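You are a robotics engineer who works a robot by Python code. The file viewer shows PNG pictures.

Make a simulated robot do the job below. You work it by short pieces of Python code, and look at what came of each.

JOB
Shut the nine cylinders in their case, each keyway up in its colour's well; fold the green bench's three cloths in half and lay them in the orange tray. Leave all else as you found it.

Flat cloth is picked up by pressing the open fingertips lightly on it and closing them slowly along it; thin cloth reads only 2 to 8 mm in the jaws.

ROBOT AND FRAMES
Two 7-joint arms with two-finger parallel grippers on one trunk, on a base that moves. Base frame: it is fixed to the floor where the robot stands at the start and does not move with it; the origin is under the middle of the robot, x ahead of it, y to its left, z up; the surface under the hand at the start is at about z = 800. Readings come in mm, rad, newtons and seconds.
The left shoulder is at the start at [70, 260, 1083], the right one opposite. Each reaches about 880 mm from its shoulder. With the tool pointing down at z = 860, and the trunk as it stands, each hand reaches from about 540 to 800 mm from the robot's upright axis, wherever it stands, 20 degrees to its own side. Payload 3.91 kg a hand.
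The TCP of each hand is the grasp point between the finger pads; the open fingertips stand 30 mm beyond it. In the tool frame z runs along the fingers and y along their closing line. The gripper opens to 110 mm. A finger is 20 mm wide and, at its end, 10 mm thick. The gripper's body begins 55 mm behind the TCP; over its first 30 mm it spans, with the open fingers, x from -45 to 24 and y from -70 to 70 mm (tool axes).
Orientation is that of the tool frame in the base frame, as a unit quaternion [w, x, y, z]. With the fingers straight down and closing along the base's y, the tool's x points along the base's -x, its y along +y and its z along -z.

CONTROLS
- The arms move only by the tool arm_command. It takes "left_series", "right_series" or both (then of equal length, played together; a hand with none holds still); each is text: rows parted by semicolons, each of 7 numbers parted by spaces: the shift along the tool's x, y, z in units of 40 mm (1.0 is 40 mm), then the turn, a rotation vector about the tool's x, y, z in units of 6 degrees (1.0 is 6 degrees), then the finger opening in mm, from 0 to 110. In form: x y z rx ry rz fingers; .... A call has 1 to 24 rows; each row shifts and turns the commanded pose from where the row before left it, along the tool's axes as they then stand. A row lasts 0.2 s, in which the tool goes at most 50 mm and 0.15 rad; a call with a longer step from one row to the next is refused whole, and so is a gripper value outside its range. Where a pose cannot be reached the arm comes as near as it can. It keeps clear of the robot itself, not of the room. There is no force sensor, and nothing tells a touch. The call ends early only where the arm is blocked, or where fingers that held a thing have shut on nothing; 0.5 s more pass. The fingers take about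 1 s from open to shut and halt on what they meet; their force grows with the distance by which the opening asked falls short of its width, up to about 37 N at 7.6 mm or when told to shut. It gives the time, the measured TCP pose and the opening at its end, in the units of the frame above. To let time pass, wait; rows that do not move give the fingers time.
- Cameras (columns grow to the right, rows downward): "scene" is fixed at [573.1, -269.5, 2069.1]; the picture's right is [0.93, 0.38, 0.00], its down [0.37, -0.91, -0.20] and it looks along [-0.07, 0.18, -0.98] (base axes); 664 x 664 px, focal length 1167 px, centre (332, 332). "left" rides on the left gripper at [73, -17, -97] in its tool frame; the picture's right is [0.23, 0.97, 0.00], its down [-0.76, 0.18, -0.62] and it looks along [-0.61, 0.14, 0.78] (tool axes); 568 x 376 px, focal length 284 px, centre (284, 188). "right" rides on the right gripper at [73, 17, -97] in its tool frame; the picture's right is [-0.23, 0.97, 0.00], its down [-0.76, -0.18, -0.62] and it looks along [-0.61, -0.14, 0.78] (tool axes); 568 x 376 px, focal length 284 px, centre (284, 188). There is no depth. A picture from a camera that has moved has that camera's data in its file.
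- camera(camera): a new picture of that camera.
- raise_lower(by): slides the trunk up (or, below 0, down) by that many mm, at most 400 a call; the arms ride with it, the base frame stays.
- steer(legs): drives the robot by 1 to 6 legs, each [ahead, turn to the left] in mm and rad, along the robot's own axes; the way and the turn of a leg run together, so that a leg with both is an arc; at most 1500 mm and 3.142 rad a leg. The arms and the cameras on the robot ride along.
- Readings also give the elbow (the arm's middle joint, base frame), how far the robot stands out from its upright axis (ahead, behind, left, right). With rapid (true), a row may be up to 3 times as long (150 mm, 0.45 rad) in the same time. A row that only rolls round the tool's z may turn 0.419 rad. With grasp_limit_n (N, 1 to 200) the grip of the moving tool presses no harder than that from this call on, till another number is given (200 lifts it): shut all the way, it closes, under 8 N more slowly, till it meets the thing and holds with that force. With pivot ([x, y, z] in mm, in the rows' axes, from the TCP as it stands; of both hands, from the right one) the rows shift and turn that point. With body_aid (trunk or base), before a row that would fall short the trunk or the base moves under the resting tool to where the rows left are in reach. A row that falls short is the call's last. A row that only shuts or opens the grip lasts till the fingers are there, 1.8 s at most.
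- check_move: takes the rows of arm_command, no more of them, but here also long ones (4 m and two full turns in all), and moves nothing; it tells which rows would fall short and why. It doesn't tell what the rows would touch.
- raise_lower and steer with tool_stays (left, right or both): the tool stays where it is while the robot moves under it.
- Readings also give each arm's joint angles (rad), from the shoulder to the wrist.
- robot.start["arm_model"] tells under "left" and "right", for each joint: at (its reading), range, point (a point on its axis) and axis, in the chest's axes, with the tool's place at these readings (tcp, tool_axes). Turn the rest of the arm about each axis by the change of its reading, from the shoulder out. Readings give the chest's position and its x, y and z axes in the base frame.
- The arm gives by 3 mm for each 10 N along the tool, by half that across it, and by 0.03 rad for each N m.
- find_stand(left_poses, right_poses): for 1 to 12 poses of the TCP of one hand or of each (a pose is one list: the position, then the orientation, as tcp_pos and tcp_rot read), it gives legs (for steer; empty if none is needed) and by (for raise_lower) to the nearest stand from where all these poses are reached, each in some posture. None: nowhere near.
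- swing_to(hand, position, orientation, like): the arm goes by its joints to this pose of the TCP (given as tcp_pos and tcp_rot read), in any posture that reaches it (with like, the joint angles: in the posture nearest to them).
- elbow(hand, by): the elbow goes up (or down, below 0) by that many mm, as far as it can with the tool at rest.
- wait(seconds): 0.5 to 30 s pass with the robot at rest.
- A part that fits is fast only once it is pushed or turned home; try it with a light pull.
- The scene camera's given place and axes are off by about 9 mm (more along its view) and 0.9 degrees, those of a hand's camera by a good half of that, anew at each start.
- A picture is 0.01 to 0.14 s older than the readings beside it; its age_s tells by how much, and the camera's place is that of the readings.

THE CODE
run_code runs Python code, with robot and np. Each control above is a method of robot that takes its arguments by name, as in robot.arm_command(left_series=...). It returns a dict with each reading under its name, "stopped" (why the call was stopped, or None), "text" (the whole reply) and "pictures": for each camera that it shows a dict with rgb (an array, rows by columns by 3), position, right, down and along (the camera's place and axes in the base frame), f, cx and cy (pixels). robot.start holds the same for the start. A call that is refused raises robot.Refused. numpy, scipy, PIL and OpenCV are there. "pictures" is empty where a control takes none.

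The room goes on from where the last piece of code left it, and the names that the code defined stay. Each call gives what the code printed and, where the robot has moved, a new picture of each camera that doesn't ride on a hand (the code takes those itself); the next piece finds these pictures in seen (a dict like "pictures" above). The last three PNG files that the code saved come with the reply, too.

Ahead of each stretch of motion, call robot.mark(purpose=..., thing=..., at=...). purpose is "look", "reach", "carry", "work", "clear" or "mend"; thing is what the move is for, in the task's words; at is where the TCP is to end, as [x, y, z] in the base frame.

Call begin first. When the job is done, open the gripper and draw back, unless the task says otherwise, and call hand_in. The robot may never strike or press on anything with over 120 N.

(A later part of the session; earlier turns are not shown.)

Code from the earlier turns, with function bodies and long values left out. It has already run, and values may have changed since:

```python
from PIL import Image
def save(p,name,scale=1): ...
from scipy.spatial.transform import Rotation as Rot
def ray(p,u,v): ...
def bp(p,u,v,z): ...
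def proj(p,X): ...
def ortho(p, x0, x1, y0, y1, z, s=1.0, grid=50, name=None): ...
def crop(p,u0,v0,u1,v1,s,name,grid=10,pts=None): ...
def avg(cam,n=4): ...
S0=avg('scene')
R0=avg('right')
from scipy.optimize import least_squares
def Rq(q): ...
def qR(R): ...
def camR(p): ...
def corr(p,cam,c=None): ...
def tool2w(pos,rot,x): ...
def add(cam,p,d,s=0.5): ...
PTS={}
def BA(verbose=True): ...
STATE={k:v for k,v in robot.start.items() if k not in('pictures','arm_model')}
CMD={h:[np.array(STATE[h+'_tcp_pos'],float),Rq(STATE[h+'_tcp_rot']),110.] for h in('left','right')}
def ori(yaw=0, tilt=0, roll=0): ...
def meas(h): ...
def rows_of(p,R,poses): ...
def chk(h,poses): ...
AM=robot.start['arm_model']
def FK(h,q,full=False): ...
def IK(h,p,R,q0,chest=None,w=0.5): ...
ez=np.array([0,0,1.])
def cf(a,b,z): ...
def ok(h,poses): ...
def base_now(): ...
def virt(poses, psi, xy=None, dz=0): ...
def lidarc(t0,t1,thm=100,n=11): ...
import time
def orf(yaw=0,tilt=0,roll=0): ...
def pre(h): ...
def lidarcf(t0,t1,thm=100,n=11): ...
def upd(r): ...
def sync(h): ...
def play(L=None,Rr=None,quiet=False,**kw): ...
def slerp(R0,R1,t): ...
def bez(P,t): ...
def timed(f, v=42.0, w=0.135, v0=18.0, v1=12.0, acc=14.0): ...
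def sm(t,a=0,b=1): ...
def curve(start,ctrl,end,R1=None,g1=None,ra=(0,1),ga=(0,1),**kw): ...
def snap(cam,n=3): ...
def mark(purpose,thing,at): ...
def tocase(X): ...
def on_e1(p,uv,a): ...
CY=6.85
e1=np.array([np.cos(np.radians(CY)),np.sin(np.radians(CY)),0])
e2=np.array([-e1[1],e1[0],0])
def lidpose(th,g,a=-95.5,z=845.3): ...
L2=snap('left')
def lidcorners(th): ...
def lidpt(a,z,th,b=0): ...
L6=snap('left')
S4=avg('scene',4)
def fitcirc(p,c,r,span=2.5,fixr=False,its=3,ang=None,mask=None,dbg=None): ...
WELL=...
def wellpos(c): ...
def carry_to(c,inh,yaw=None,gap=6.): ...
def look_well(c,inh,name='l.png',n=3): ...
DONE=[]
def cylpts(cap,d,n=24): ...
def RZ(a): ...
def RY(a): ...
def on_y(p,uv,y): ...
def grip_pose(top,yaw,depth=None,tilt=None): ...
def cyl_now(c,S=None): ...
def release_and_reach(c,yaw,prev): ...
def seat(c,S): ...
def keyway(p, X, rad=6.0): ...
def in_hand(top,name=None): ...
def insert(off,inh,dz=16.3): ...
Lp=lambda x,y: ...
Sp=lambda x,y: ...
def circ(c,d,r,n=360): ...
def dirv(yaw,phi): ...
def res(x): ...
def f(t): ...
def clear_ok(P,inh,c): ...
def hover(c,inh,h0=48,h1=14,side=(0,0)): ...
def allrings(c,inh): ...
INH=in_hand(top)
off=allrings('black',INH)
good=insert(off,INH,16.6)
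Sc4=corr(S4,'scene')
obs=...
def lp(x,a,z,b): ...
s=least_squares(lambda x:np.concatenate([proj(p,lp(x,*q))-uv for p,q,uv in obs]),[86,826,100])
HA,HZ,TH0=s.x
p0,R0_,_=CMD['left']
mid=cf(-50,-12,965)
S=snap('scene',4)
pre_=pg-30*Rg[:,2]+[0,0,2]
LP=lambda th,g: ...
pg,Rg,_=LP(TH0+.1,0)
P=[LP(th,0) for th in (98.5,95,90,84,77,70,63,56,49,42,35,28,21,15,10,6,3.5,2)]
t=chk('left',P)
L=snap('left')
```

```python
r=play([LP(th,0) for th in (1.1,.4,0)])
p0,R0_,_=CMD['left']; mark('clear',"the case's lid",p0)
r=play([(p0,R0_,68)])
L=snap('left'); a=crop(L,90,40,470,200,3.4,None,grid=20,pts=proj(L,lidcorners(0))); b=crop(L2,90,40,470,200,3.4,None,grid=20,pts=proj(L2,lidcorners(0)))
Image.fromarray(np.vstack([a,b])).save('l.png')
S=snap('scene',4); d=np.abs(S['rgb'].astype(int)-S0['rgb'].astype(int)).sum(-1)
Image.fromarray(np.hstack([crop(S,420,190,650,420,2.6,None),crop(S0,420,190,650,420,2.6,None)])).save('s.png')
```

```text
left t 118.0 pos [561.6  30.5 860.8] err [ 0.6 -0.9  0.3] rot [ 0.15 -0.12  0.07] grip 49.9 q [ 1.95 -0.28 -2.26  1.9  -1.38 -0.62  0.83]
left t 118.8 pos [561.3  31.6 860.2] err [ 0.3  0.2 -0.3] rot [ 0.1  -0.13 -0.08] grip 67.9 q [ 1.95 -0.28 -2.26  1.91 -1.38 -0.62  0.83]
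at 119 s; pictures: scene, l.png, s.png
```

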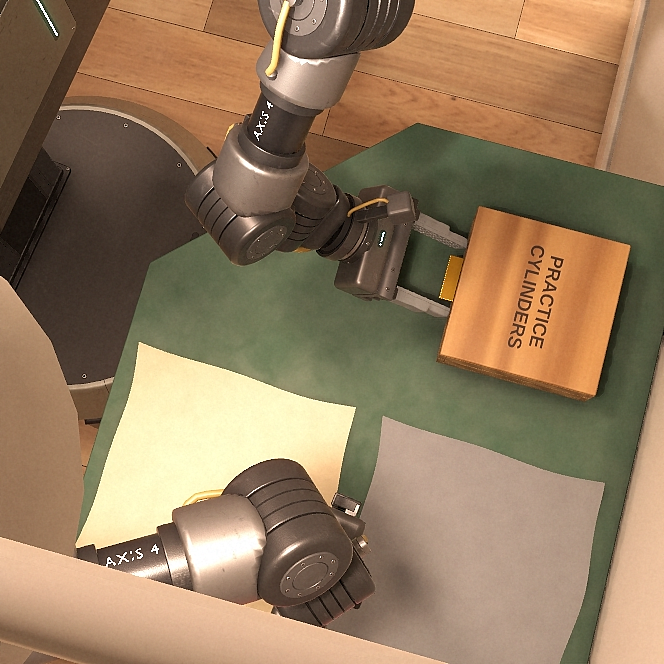

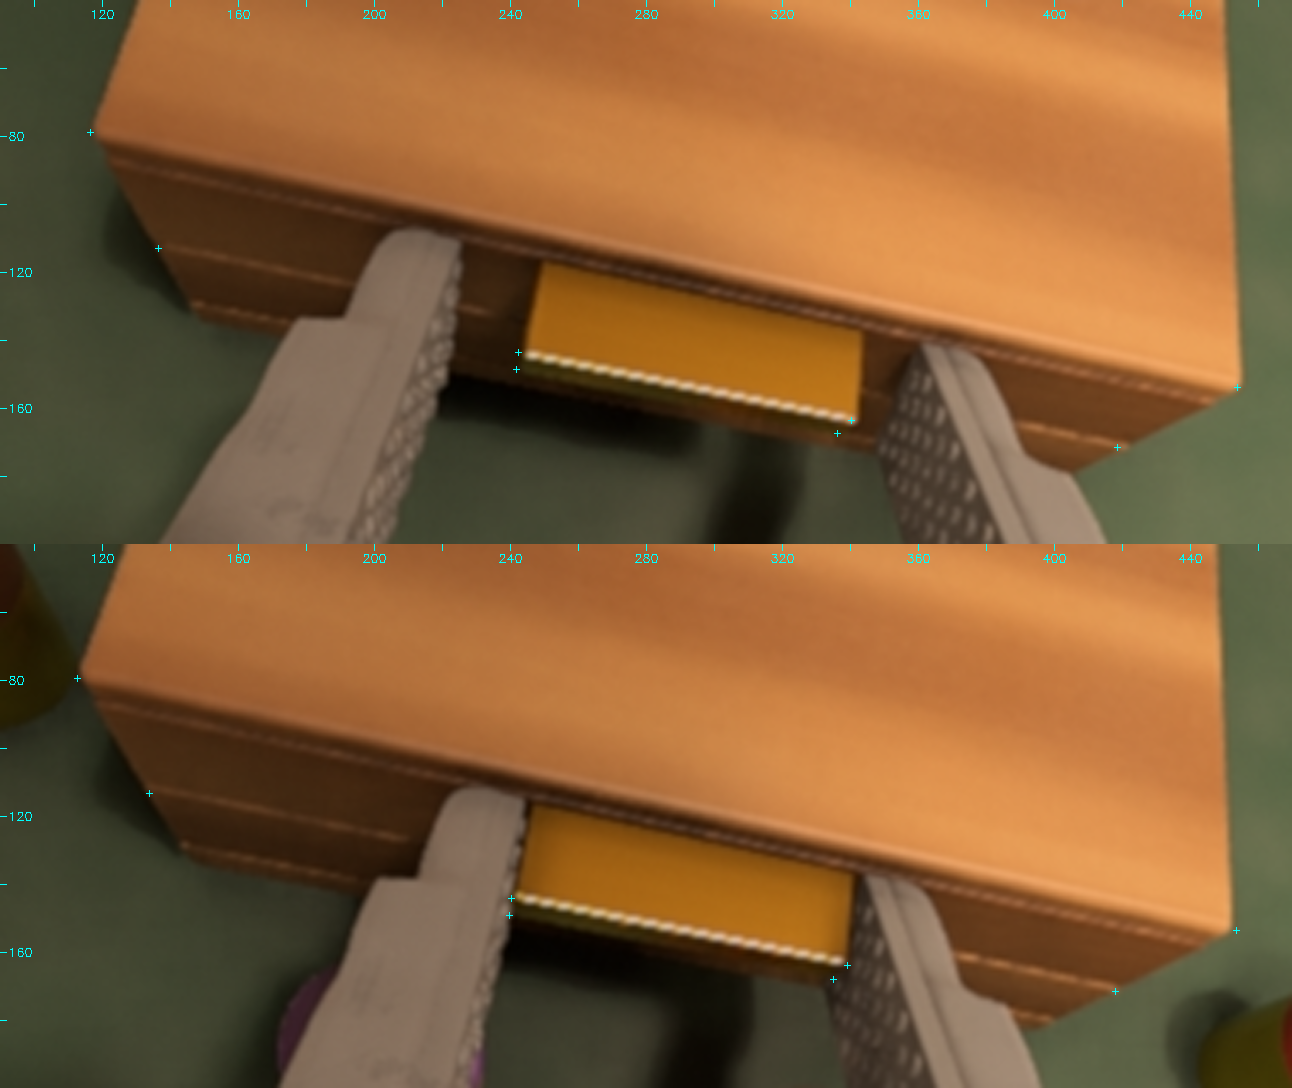

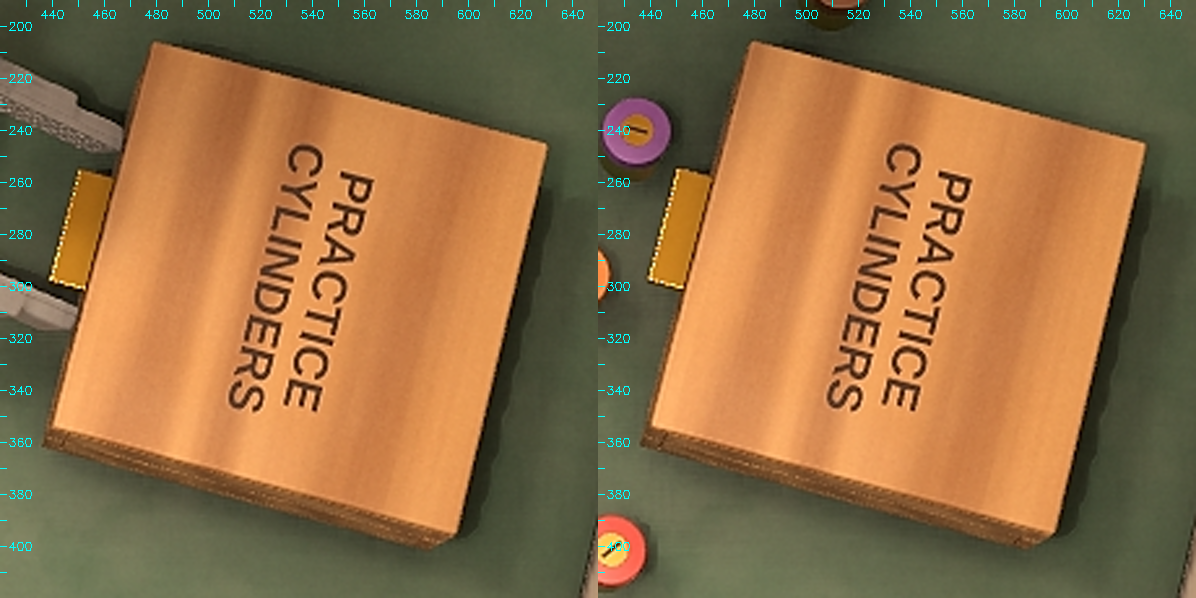

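```python
sync('right'); CMD['right'][2]=110.
def chk2(Lp,Rp):
    n=max(len(Lp),len(Rp)); Lp=list(Lp)+[Lp[-1]]*(n-len(Lp)); Rp=list(Rp)+[Rp[-1]]*(n-len(Rp))
    return robot.check_move(left_series=rows_of(CMD['left'][0],CMD['left'][1],Lp),right_series=rows_of(CMD['right'][0],CMD['right'][1],Rp))['text']
for pos in([470,-480,1080],[420,-520,1080],[380,-480,1080],[450,-560,1060]):
    for yaw,tilt in((-35,20),(-50,20),(-60,15),(-70,15)):
        print(pos,yaw,tilt,chk('right',[(pos,ori(yaw,tilt),110)])[:110],IK('right',pos,ori(yaw,tilt),np.array(STATE['right_joint angles']))[0].round(2))
```

```text
[470, -480, 1080] -35 20 every row is in reach [ 2.75  0.9  -2.44  1.92 -1.45  0.31  2.95]
[470, -480, 1080] -50 20 right hand would fall short: row 1 (row 1: joint 5, 7 at its end (1 is at the shoulder); short by 77.0 mm and  [ 2.73  0.8  -2.53  1.77 -1.45  0.42  2.98]
[470, -480, 1080] -60 15 right hand would fall short: row 1 (row 1: joint 5, 7 at its end (1 is at the shoulder); short by 96.0 mm and  [ 2.68  0.78 -2.55  1.63 -1.45  0.53  2.98]
[470, -480, 1080] -70 15 right hand would fall short: row 1 (row 1: joint 5, 7 at its end (1 is at the shoulder); short by 119.0 mm and [ 2.64  0.77 -2.55  1.54 -1.45  0.57  2.98]
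[420, -520, 1080] -35 20 right hand would fall short: row 1 (row 1: joint 3, 5 at its end (1 is at the shoulder); short by 23.0 mm and  [ 2.91  1.01 -2.55  2.02 -1.45  0.28  2.91]
[420, -520, 1080] -50 20 right hand would fall short: row 1 (row 1: joint 5, 7 at its end (1 is at the shoulder); short by 86.0 mm and  [ 2.86  0.99 -2.55  1.91 -1.45  0.31  2.98]
[420, -520, 1080] -60 15 right hand would fall short: row 1 (row 1: joint 5, 7 at its end (1 is at the shoulder); short by 119.0 mm and [ 2.8   0.97 -2.55  1.78 -1.45  0.41  2.98]
[420, -520, 1080] -70 15 right hand would fall short: row 1 (row 1: joint 5, 7 at its end (1 is at the shoulder); short by 147.0 mm and [ 2.76  0.96 -2.55  1.68 -1.45  0.44  2.98]
[380, -480, 1080] -35 20 right hand would fall short: row 1 (row 1: joint 5, 7 at its end (1 is at the shoulder); short by 59.0 mm and  [ 2.95  0.95 -2.55  2.14 -1.45  0.39  2.98]
[380, -480, 1080] -50 20 right hand would fall short: row 1 (row 1: joint 5, 7 at its end (1 is at the shoulder); short by 141.0 mm and [ 2.94  0.97 -2.55  2.04 -1.45  0.43  2.98]
[380, -480, 1080] -60 15 right hand would fall short: row 1 (row 1: joint 5, 7 at its end (1 is at the shoulder); short by 153.0 mm and [ 2.87  0.96 -2.55  1.91 -1.45  0.51  2.98]
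[380, -480, 1080] -70 15 right hand would fall short: row 1 (row 1: joint 5, 7 at its end (1 is at the shoulder); short by 172.0 mm and [ 2.83  0.96 -2.55  1.82 -1.45  0.54  2.98]
[450, -560, 1060] -35 20 right hand would fall short: row 1 (row 1: joint 3, 5 at its end (1 is at the shoulder); short by 18.0 mm and  [ 2.82  1.07 -2.55  1.83 -1.45  0.2   2.71]
[450, -560, 1060] -50 20 right hand would fall short: row 1 (row 1: joint 3, 5 at its end (1 is at the shoulder); short by 29.0 mm and  [ 2.77  1.02 -2.55  1.82 -1.45  0.19  2.98]
[450, -560, 1060] -60 15 right hand would fall short: row 1 (row 1: joint 5, 7 at its end (1 is at the shoulder); short by 61.0 mm and  [ 2.71  0.99 -2.55  1.68 -1.45  0.31  2.98]
[450, -560, 1060] -70 15 right hand would fall short: row 1 (row 1: joint 5, 7 at its end (1 is at the shoulder); short by 120.0 mm and [ 2.67  0.98 -2.55  1.57 -1.45  0.35  2.98]
at 119 s; pictures: scene
```

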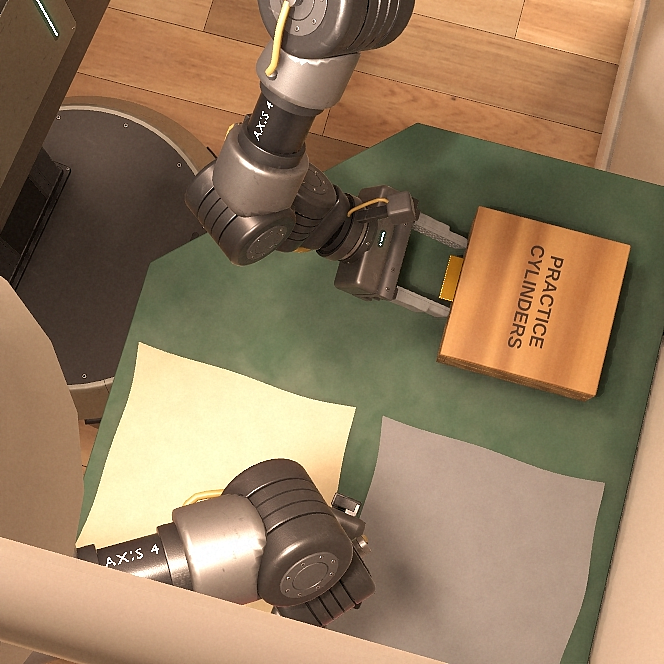

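```python
p0,R0_,_=CMD['left']
PL=curve(CMD['left'],[p0-45*R0_[:,2]],[470,15,965],orf(0,20),68,ra=(.2,1),v0=14,v1=20)
PR=curve(CMD['right'],[],[470,-480,1070],ori(-35,20),110,v0=20,v1=20)
print(len(PL),len(PR),chk2(PL,PR))
mark('look','the orange tray',[470,-480,1070])
r=play(PL,PR)
R1p=avg('right',3); save(R1p,'r.png',2); Rc=corr(R1p,'right')
ortho(Rc,300,1100,-1300,-200,800.4,1.2,name='r2.png');
```

```text
7 7 every row is in reach
left t 121.3 pos [470.1  14.9 964.6] err [ 0.1 -0.1 -0.4] rot [-0.   -0.17 -0.  ] grip 67.9 q [ 2.24  0.   -1.91  2.   -1.13  0.15  0.4 ]
right t 121.3 pos [ 469.9 -479.7 1070.6] err [-0.1  0.3  0.6] rot [-0.07  0.09 -0.01] grip 110.0 q [ 2.72  0.92 -2.41  1.94 -1.46  0.28  2.96]
at 121 s; pictures: scene, r.png, r2.png
```

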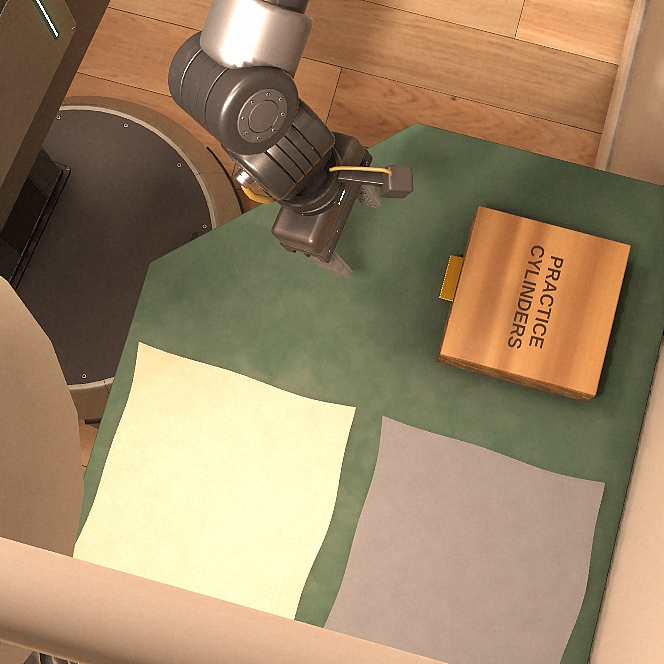

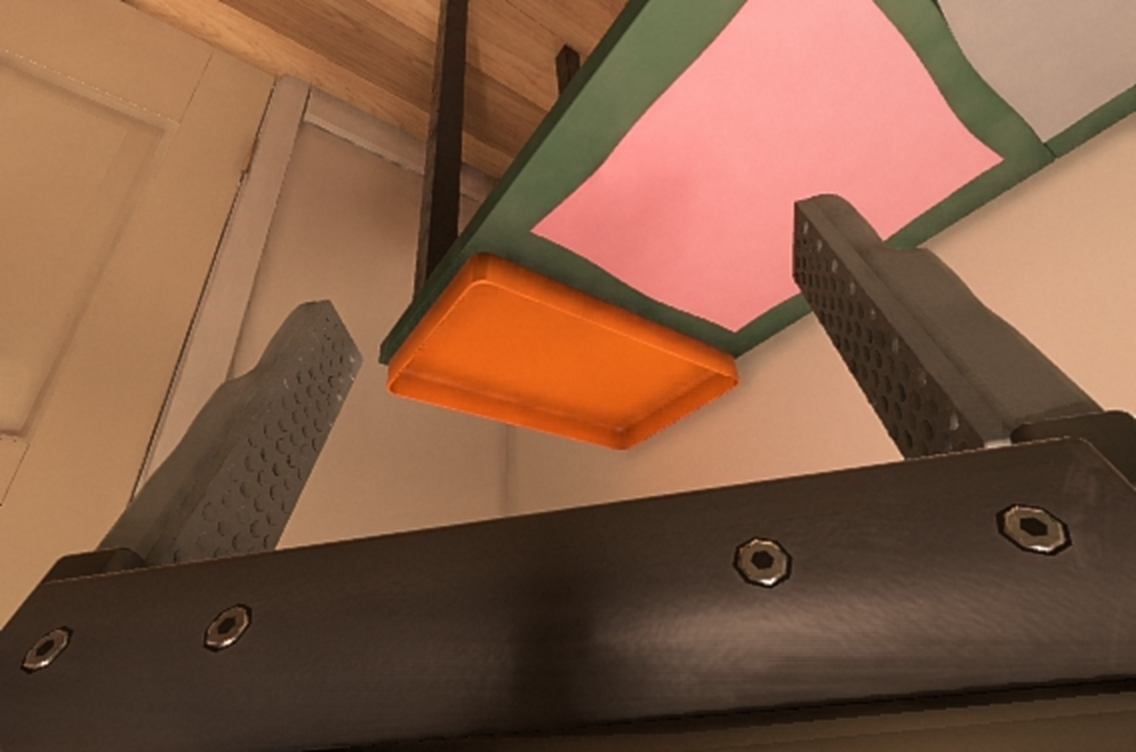

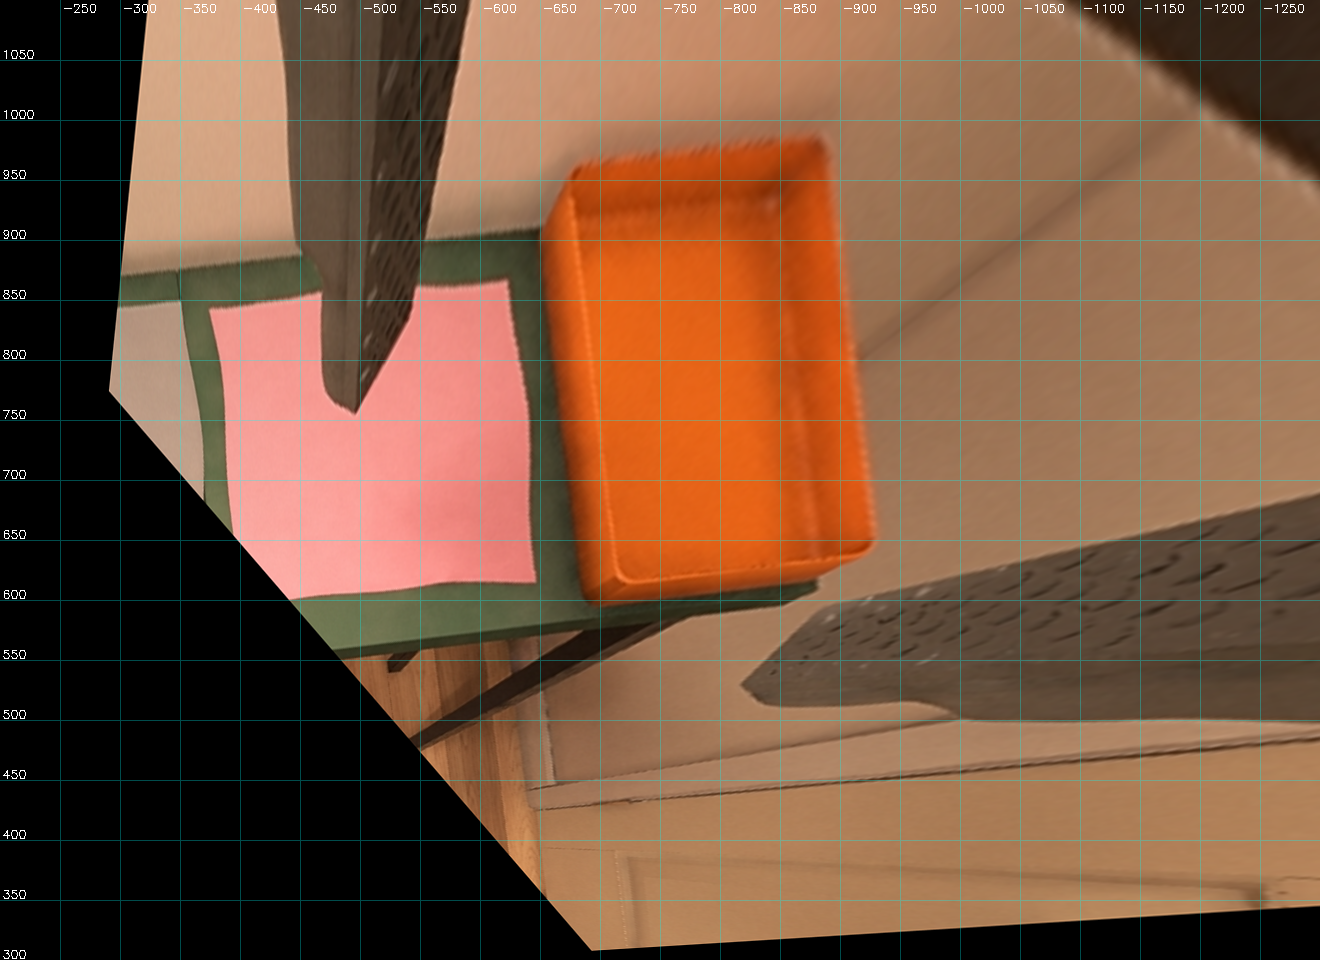

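```python
def ab(X): X=np.asarray(X); return np.array([X@e1,X@e2,X[2]])
def AB(a,b,z): return a*e1+b*e2+z*ez
crop(R1p,180,100,390,240,6,'r.png')
h=lambda x,y:(x/2,y/2)
for n,uv,z in(('pinkNR',h(531,233),801),('pinkFR',h(737,332),801),('pinkFL',h(1004,159),801),('greyFR',h(1044,143),801),('benchNR',h(380,362),800.4),('leg2 foot',h(568,47),0),('wall foot',h(283,75),0),('wall foot2',h(130,12),0),('skirt',h(420,145),0),('back edge',h(1055,157),800.4)):
    X=bp(Rc,*uv,z); print(n,X.round(0),ab(X).round(0))
R0c=corr(R0,'right')
for n,uv,z in(('yFR',(130+485/7,50+212/7),801),('gNR',(130+594/7,50+422/7),801),('pNL',(130+410/7,50+403/7),801),('inner corner',(130+352/7,50+85/7),800.4),('leg foot',h(283,110),0)):
    X=bp(R0c,*uv,z); print(n,X.round(0),ab(X).round(0))
for k in('t_yNL','t_yFL','t_gNL','t_gFL','t_bench'): print(k,ab(PTS[k]).round(0))
S9=snap('scene',4)
for n,uv in(('yNR~',(74,555)),('bench front corner',(149,262)),('front edge',(90,455))): print(n,ab(bp(S9,*uv,800.4)).round(0))
def orthob(p,a0,a1,b0,b1,z,s=1.0,grid=50,name=None):
    q=dict(p); M=np.array([e1,e2,ez])
    for k in('position','right','down','along'): q[k]=M@np.asarray(p[k])
    return ortho(q,a0,a1,b0,b1,z,s,grid,name)
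orthob(S9,200,880,-520,-100,801,1.9,name='s.png');
```

```text
pinkNR [ 616. -647.  801.] [ 534. -716.  801.]
pinkFR [ 867. -621.  801.] [ 786. -720.  801.]
pinkFL [ 841. -374.  801.] [ 790. -472.  801.]
greyFR [ 849. -351.  801.] [ 801. -449.  801.]
benchNR [ 609. -879.  800.] [ 499. -946.  800.]
leg2 foot [ 875. -795.    0.] [ 774. -894.    0.]
wall foot [  484. -1200.     0.] [  337. -1249.     0.]
wall foot2 [  243. -1255.     0.] [   91. -1275.     0.]
skirt [  768. -1168.     0.] [  623. -1252.     0.]
back edge [ 871. -348.  800.] [ 823. -449.  800.]
yFR [ 566. -378.  801.] [ 517. -443.  801.]
gNR [ 596. -375.  801.] [ 547. -443.  801.]
pNL [ 587. -398.  801.] [ 536. -465.  801.]
inner corner [ 548. -388.  800.] [ 498. -450.  800.]
leg foot [ 638. -824.    0.] [ 535. -894.    0.]
t_yNL [ 267. -186.  800.]
t_yFL [ 521. -194.  801.]
t_gNL [ 551. -195.  800.]
t_gFL [ 804. -202.  800.]
t_bench [502. 143. 800.]
yNR~ [ 268. -429.  800.]
bench front corner [252. -96. 800.]
front edge [ 253. -321.  800.]
at 121 s; pictures: r.png, s.png
```

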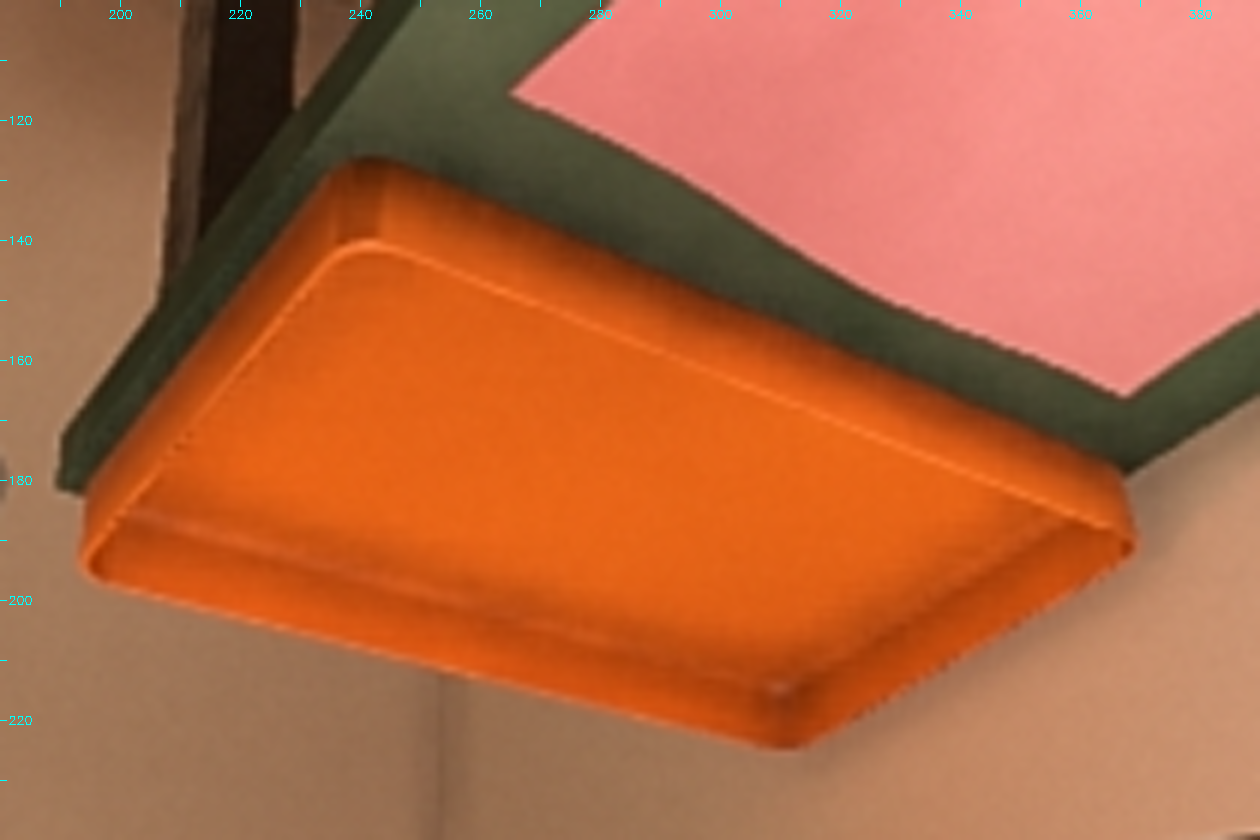

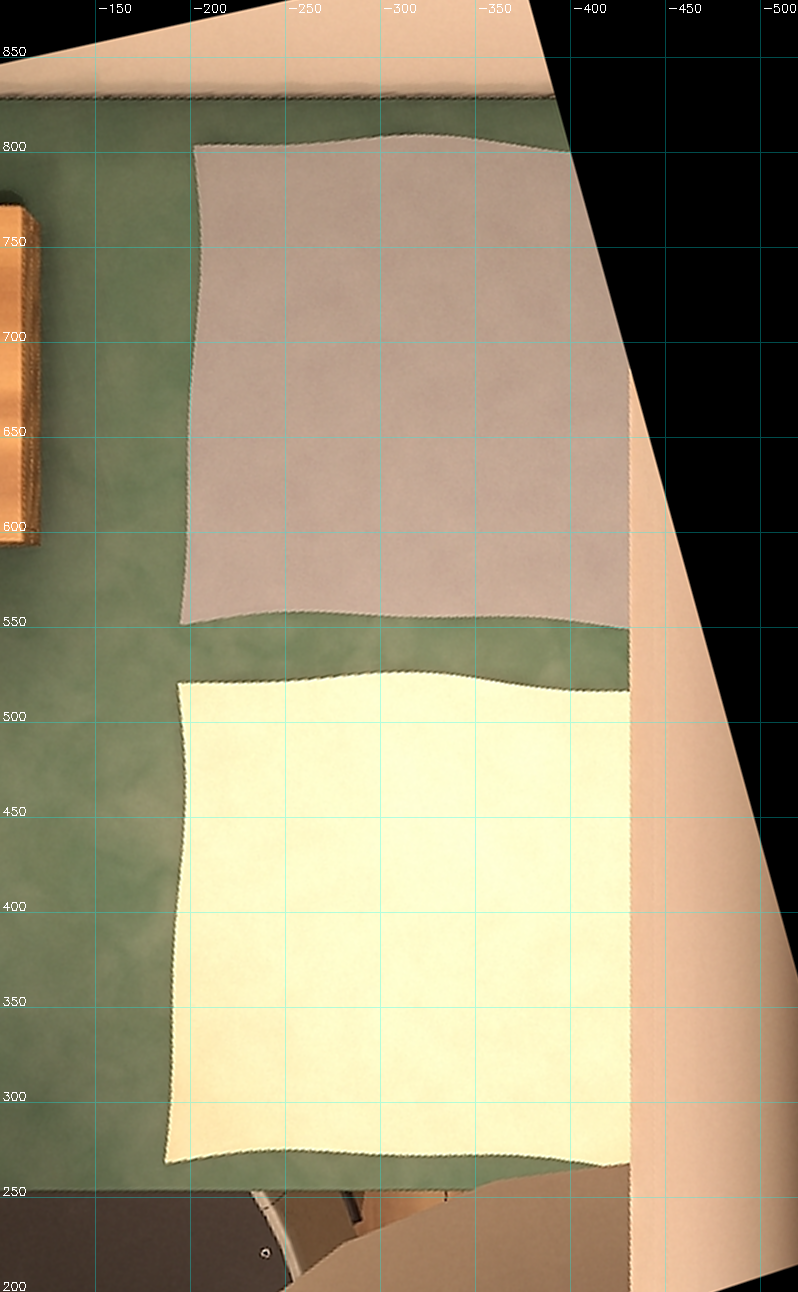

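```python
Rp_=lambda x,y:(180+x/6,100+y/6)
bNL=bp(Rc,*Rp_(368,146),800.4); print('bottom NL',ab(bNL).round(0))
for z in(825,830,835):
    print(z,[ab(bp(Rc,*Rp_(*q),z))[:2].round(0).tolist() for q in((362,228),(1148,541),(800,755),(72,577))],'R0 rim',ab(bp(R0c,14,252,z))[:2].round(0),ab(bp(R0c,42,270,z))[:2].round(0))
print('R0 bottom',ab(bp(R0c,0,206,800.4))[:2].round(0),ab(bp(R0c,55,247,800.4))[:2].round(0),'R1 bottom',ab(bp(Rc,*Rp_(700,283),800.4))[:2].round(0))
print('floor far right',[ab(bp(Rc,*Rp_(780,688),z))[:2].round(0) for z in(803,805)])
CLO={'yellow':(395,-317),'grey':(678,-323),'pink':(662,-593),'tray':(662,-830)}
def pq(p,R): return [float(v) for v in p]+qR(R)
for n,(a,b) in CLO.items():
    for far in('left','right'):
        d={far:[pq(AB(a+100,b,z),ori(CY,8)) for z in(831,990)],('right' if far=='left' else 'left'):[pq(AB(a-100,b,z),ori(CY,8)) for z in(831,990)]}
        print(n,'along e1, far',far,robot.find_stand(left_poses=d['left'],right_poses=d['right'])['text'].replace('\n',' '))
    print(n,'along e2',robot.find_stand(left_poses=[pq(AB(a,b+100,z),ori(CY+90)) for z in(831,990)],right_poses=[pq(AB(a,b-100,z),ori(CY+90)) for z in(831,990)])['text'].replace('\n',' '))
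```

```text
bottom NL [ 511. -751.  800.]
825 [[512.0, -756.0], [832.0, -757.0], [839.0, -958.0], [512.0, -961.0]] R0 rim [ 621. -768.] [ 662. -766.]
830 [[509.0, -751.0], [824.0, -752.0], [831.0, -950.0], [509.0, -952.0]] R0 rim [ 618. -759.] [ 658. -757.]
835 [[507.0, -747.0], [817.0, -747.0], [823.0, -942.0], [506.0, -944.0]] R0 rim [ 614. -750.] [ 654. -748.]
R0 bottom [ 567. -750.] [ 649. -749.] R1 bottom [ 623. -750.]
floor far right [array([ 819., -944.]), array([ 816., -941.])]
yellow along e1, far left legs: [[0.0, -0.524]] by: 0.0
yellow along e1, far right legs: [[0.0, -1.571], [225.0, 0.0], [0.0, 1.571]] by: -100.0
yellow along e2 legs: [[0.0, -0.262]] by: 0.0
grey along e1, far left legs: [[0.0, 0.541], [437.3, 0.0], [0.0, -1.588]] by: 0.0
grey along e1, far right legs: [[0.0, -1.19], [807.8, 0.0], [0.0, 2.238]] by: 0.0
grey along e2 legs: [[0.0, 0.588], [540.8, 0.0], [0.0, -1.635]] by: 0.0
pink along e1, far left legs: None by: None
pink along e1, far right legs: [[0.0, -1.353], [691.5, 0.0], [0.0, 1.876]] by: 0.0
pink along e2 legs: [[0.0, -1.19], [807.8, 0.0], [0.0, 1.714]] by: 0.0
tray along e1, far left legs: None by: None
tray along e1, far right legs: [[0.0, -1.19], [807.8, 0.0], [0.0, 1.452]] by: -200.0
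tray along e2 legs: [[0.0, -1.279], [783.0, 0.0], [0.0, 1.279]] by: 0.0
at 121 s; pictures: scene
```

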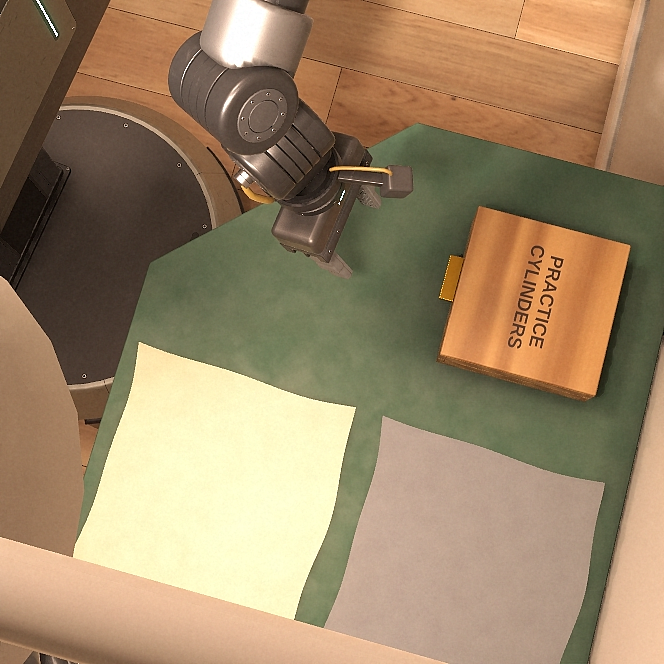

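```python
CLO['tray']=(660,-848)
def pair(c,ang,z,half=100.,tl=(0,0)):
    # c bench (a,b); ang: bench-frame direction from the right hand to the left hand; cameras on the right hand's side
    u=RZ(CY+ang)@np.array([1.,0,0]); out=[]
    for s,t in zip((1,-1),tl):
        R=ori(CY+ang,t); out.append((AB(c[0],c[1],z)+s*half*u-30*R[:,2],R))
    return out
def chest_at(a,b,psi,dz=0): return (AB(a,b,1083.3+dz),RZ(CY+psi))
Q0={'left':np.array([2.0,0.0,-2.1,1.5,-1.0,0.3,-1.5]),'right':np.array([2.0,0.0,-2.1,1.5,-1.0,0.3,1.5])}
def margin(h,p,R,ch):
    q,e=IK(h,p,R,Q0[h],ch,w=2.0); rg=np.array(AM[h]['range']); m=np.minimum(q-rg[:,0],rg[:,1]-q); return e,m.min(),q
t=time.time()
for (a,b) in((150,-690),(100,-660),(60,-620),(180,-710),(200,-740),(120,-740)):
    print('stand',a,b,'leg dist',round(np.hypot(298-a,-405-b)))
    for n,psis,ang,tl in(('yellow',(35,50,65),90,(0,0)),('grey',(10,20,30,40),90,(0,0)),('pink',(-5,5,15),90,(0,0)),('tray',(-40,-30,-20,-10),0,(8,0))):
        s=''
        for psi in psis:
            ch=chest_at(a,b,psi); E=[];M=[]
            cs=[CLO[n]] if n!='tray' else [(660,-780),(660,-915)]
            for c in cs:
              for z in(801,960):
                for h,(p,R) in zip(('left','right'),pair(c,ang,z,tl=tl)):
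                    e,m,q=margin(h,p,R,ch); E.append(e); M.append(m)
            s+=' %d:%.0f/%.2f'%(psi,max(E),min(M))
        print('   ',n,s)
print(time.time()-t)
```

```text
stand 150 -690 leg dist 321
    yellow  35:0/0.13 50:0/0.02 65:32/0.02
    grey  10:46/0.02 20:4/0.02 30:8/0.02 40:30/0.02
    pink  -5:0/0.22 5:0/0.29 15:0/0.29
    tray  -40:32/0.02 -30:0/0.02 -20:11/0.02 -10:36/0.02
stand 100 -660 leg dist 323
    yellow  35:0/0.26 50:0/0.07 65:16/0.02
    grey  10:41/0.02 20:6/0.02 30:28/0.02 40:51/0.02
    pink  -5:0/0.21 5:0/0.29 15:0/0.24
    tray  -40:36/0.02 -30:12/0.02 -20:29/0.02 -10:65/0.02
stand 60 -620 leg dist 321
    yellow  35:0/0.30 50:0/0.13 65:16/0.02
    grey  10:29/0.02 20:20/0.02 30:43/0.02 40:69/0.02
    pink  -5:0/0.21 5:0/0.22 15:0/0.03
    tray  -40:40/0.02 -30:40/0.02 -20:60/0.02 -10:98/0.02
stand 180 -710 leg dist 327
    yellow  35:0/0.04 50:0/0.02 65:33/0.02
    grey  10:51/0.02 20:11/0.02 30:0/0.02 40:20/0.02
    pink  -5:0/0.20 5:0/0.30 15:0/0.31
    tray  -40:33/0.02 -30:3/0.02 -20:28/0.02 -10:53/0.02
stand 200 -740 leg dist 349
    yellow  35:10/0.02 50:0/0.05 65:25/0.02
    grey  10:66/0.02 20:25/0.02 30:0/0.02 40:17/0.02
    pink  -5:0/0.13 5:0/0.29 15:0/0.31
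    tray  -40:46/0.02 -30:18/0.02 -20:40/0.02 -10:65/0.02
stand 120 -740 leg dist 379
    yellow  35:0/0.10 50:0/0.15 65:1/0.02
    grey  10:80/0.02 20:35/0.02 30:34/0.02 40:57/0.02
    pink  -5:0/0.03 5:0/0.27 15:0/0.26
    tray  -40:67/0.02 -30:25/0.02 -20:3/0.02 -10:23/0.02
10.506303310394287
at 121 s; pictures: none, as the robot has not moved
```

```python
def relpair(x,y,ang,z,half=100.,tl=(0,0)):
    b,h0=base_now(); M=RZ(np.degrees(h0)); u=RZ(ang)@np.array([1.,0,0]); out=[]
    for s,t in zip((1,-1),tl):
        R=ori(ang,t); out.append((b+M@(np.array([x,y,z])+s*half*u-30*R[:,2]),M@R,50))
    return out
def via():
    a=relpair(500,0,90,940,half=130); return [a[0]],[(np.array([480.,-330,1020]),ori(30,8),50),a[1]]
def testpair(seq):
    Lv,Rv=via(); Lv=Lv*2
    return chk2(Lv+[s[0] for s in seq],Rv+[s[1] for s in seq])
t=time.time()
for ang,tl in((90,(0,0)),(70,(0,0)),(50,(0,0)),(35,(8,0)),(20,(8,0))):
    print('angle',ang,'   y=+150..-150')
    for x in(700,650,600,550,500,450,400):
        s=''
        for y in(150,100,50,0,-50,-100,-150):
            tx=testpair([relpair(x,y,ang,z,tl=tl) for z in(950,801)])
            s+=' O' if tx.startswith('every') else (' a' if 'other arm' in tx else ' b' if 'body' in tx.split(';')[0] else ' l' if tx.startswith('left') else ' r')
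        print(x,s)
print(time.time()-t)
```

```text
angle 90    y=+150..-150
700  l l l l l l l
650  b r O O O l b
600  b O O O O O b
550  O O O O O O O
500  O O O O O O O
450  O O O O O O O
400  O O O O O O O
angle 70    y=+150..-150
700  l l l l l l l
650  b O l l l l l
600  O O O O O O b
550  O O O O O O O
500  O O O O O O O
450  O O O O O O O
400  O O O O O O O
angle 50    y=+150..-150
700  l l l l l l l
650  l l l l l l l
600  O O O O l l b
550  O O O O O O b
500  O O O O O O b
450  O O O O O O O
400  O O O O O O r
angle 35    y=+150..-150
700  l a a a l l l
650  l a a a l b b
600  l O O O l b b
550  O O O O O b b
500  O O O O O O b
450  O O r r O O b
400  r r r r r r r
angle 20    y=+150..-150
700  a a a a a l b
650  a a a a a l b
600  l l l a a b b
550  l O O O O b b
500  r r r r r b b
450  r r r r r r b
400  r r r r r r b
47.65447187423706
at 121 s; pictures: scene
```

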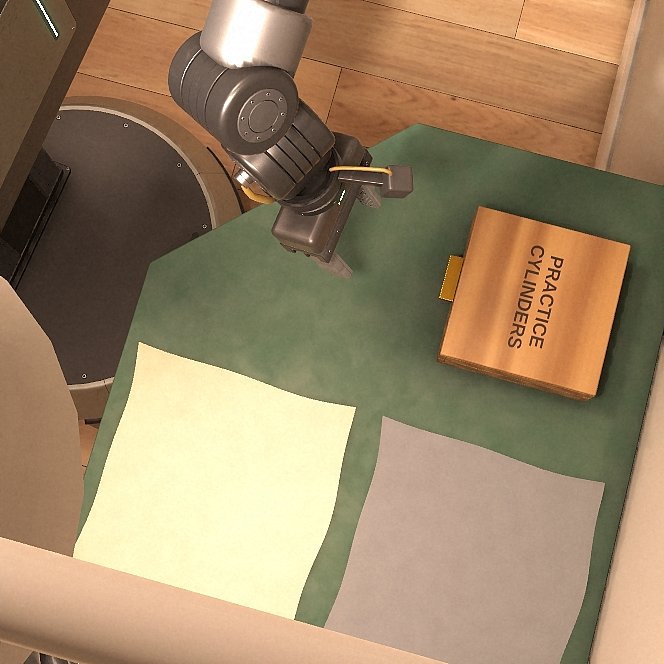

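```python
def curve2(ends,ctrl=None,g1=None,ra=(0,1),ga=(0,1),v=42.,w=.14,v0=18.,v1=12.,acc=14.,f=None):
    # both hands on one clock; ends={hand:(p,R)}
    H=('left','right'); lin=lambda t,a,b: float(np.clip((t-a)/(b-a),0,1))
    if f is None:
        S={h:[x.copy() if hasattr(x,'copy') else x for x in CMD[h]] for h in H}
        def f(t):
            return [(bez([S[h][0]]+list((ctrl or {}).get(h,[]))+[ends[h][0]],t),slerp(S[h][1],ends[h][1],lin(t,*ra)),S[h][2]+((S[h][2] if g1 is None else g1)-S[h][2])*lin(t,*ga)) for h in H]
    T=np.linspace(0,1,201); Q=[f(t) for t in T]
    ds=np.array([max([1e-4]+[max(np.linalg.norm(b[0]-a[0]),np.linalg.norm(Rot.from_matrix(a[1].T@b[1]).as_rotvec())*v/w) for a,b in zip(A,B)]) for A,B in zip(Q[:-1],Q[1:])])
    s=np.concatenate([[0],np.cumsum(ds)]); smid=(s[1:]+s[:-1])/2
    vel=np.minimum(v,np.minimum(np.sqrt((v0*.6)**2+2*acc*smid),np.sqrt((v1*.6)**2+2*acc*(s[-1]-smid))))
    tt=np.concatenate([[0],np.cumsum(ds/vel)]); n=max(1,int(np.ceil(tt[-1])))
    Q=[f(float(np.interp(tt[-1]*(i+1)/n,tt,T))) for i in range(n)]
    return [q[0] for q in Q],[q[1] for q in Q]
a=relpair(470,0,88,960,half=115)
PL,PR=curve2({'left':a[0][:2],'right':a[1][:2]},ctrl={'right':[[500,-330,1020]]},g1=50,w=.145,v0=35,v1=30)
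t=chk2(PL,PR); print(len(PL),t); assert t.startswith('every')
mark('reach','the pink cloth',AB(662,-593,831))
r=play(PL,PR); print(r['text'])
```

```text
16 every row is in reach
left t 125.8 pos [477.3 117.4 990. ] err [0.1 0.5 0. ] rot [-0.   -0.16 -0.38] grip 50.9 q [ 2.32  0.24 -2.1   1.9  -1.03  0.58 -1.55]
right t 125.8 pos [ 469.6 -112.5  990.3] err [-0.   0.5  0.3] rot [-0.08  0.08  0.18] grip 49.0 q [ 2.34  0.23 -2.11  1.93 -1.    0.59  1.7 ]
clock: 125.8
left_tcp_pos: [477.3, 117.4, 990.0]
left_tcp_rot: [0.001, -0.693, 0.721, -0.001]
left_grip_width: 50.9
left_joint angles: [2.321, 0.239, -2.096, 1.904, -1.028, 0.581, -1.546]
left_elbow: [354.0, 324.0, 1328.0]
right_tcp_pos: [469.6, -112.5, 990.3]
right_tcp_rot: [-0.001, -0.697, 0.718, 0.0]
right_grip_width: 49.0
right_joint angles: [2.339, 0.227, -2.107, 1.927, -0.995, 0.586, 1.698]
right_elbow: [350.0, -319.0, 1333.0]
left joints allow a turn about the tool's z of: [1.571, -4.538]
right joints allow a turn about the tool's z of: [1.396, -4.712]
trunk travel left (down, up): [-594.0, 346.0]
robot x, y, heading: [3.4, 1.0, 0.002]
stands out: [530.0, 280.0, 390.0, 390.0]
chest position: [0.2, 0.1, 1084.3]
chest axes: [[1.0, 0.0, -0.0002], [0.0, 1.0, 0.0], [0.0002, 0.0, 1.0]]
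at 126 s; pictures: scene
```

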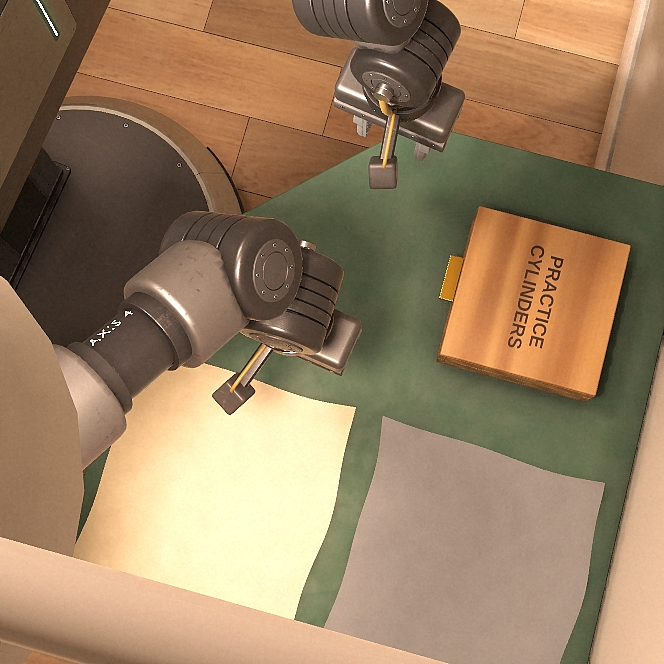

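```python
def drive(legs,**kw):
    b0,h0=base_now(); r=robot.steer(legs=[[float(a),float(b)] for a,b in legs],**kw); upd(r); b1,h1=base_now()
    for h in('left','right'): sync(h)
    print('base',ab(b1)[:2].round(0),'heading(bench)',round(np.degrees(h1)-CY,1),'stopped',r['stopped'],'t',STATE['clock']); return r
r=drive([[0,np.radians(-85.5)]])
La=snap('left'); Ra=snap('right'); save(La,'l.png',2); save(Ra,'r.png',2)
orthob(Ra,-400,900,-1300,100,0,.8,grid=100,name='r2.png');
```

```text
base [-3. -2.] heading(bench) -92.9 stopped None t 130.2
at 130 s; pictures: scene, l.png, r.png, r2.png
```

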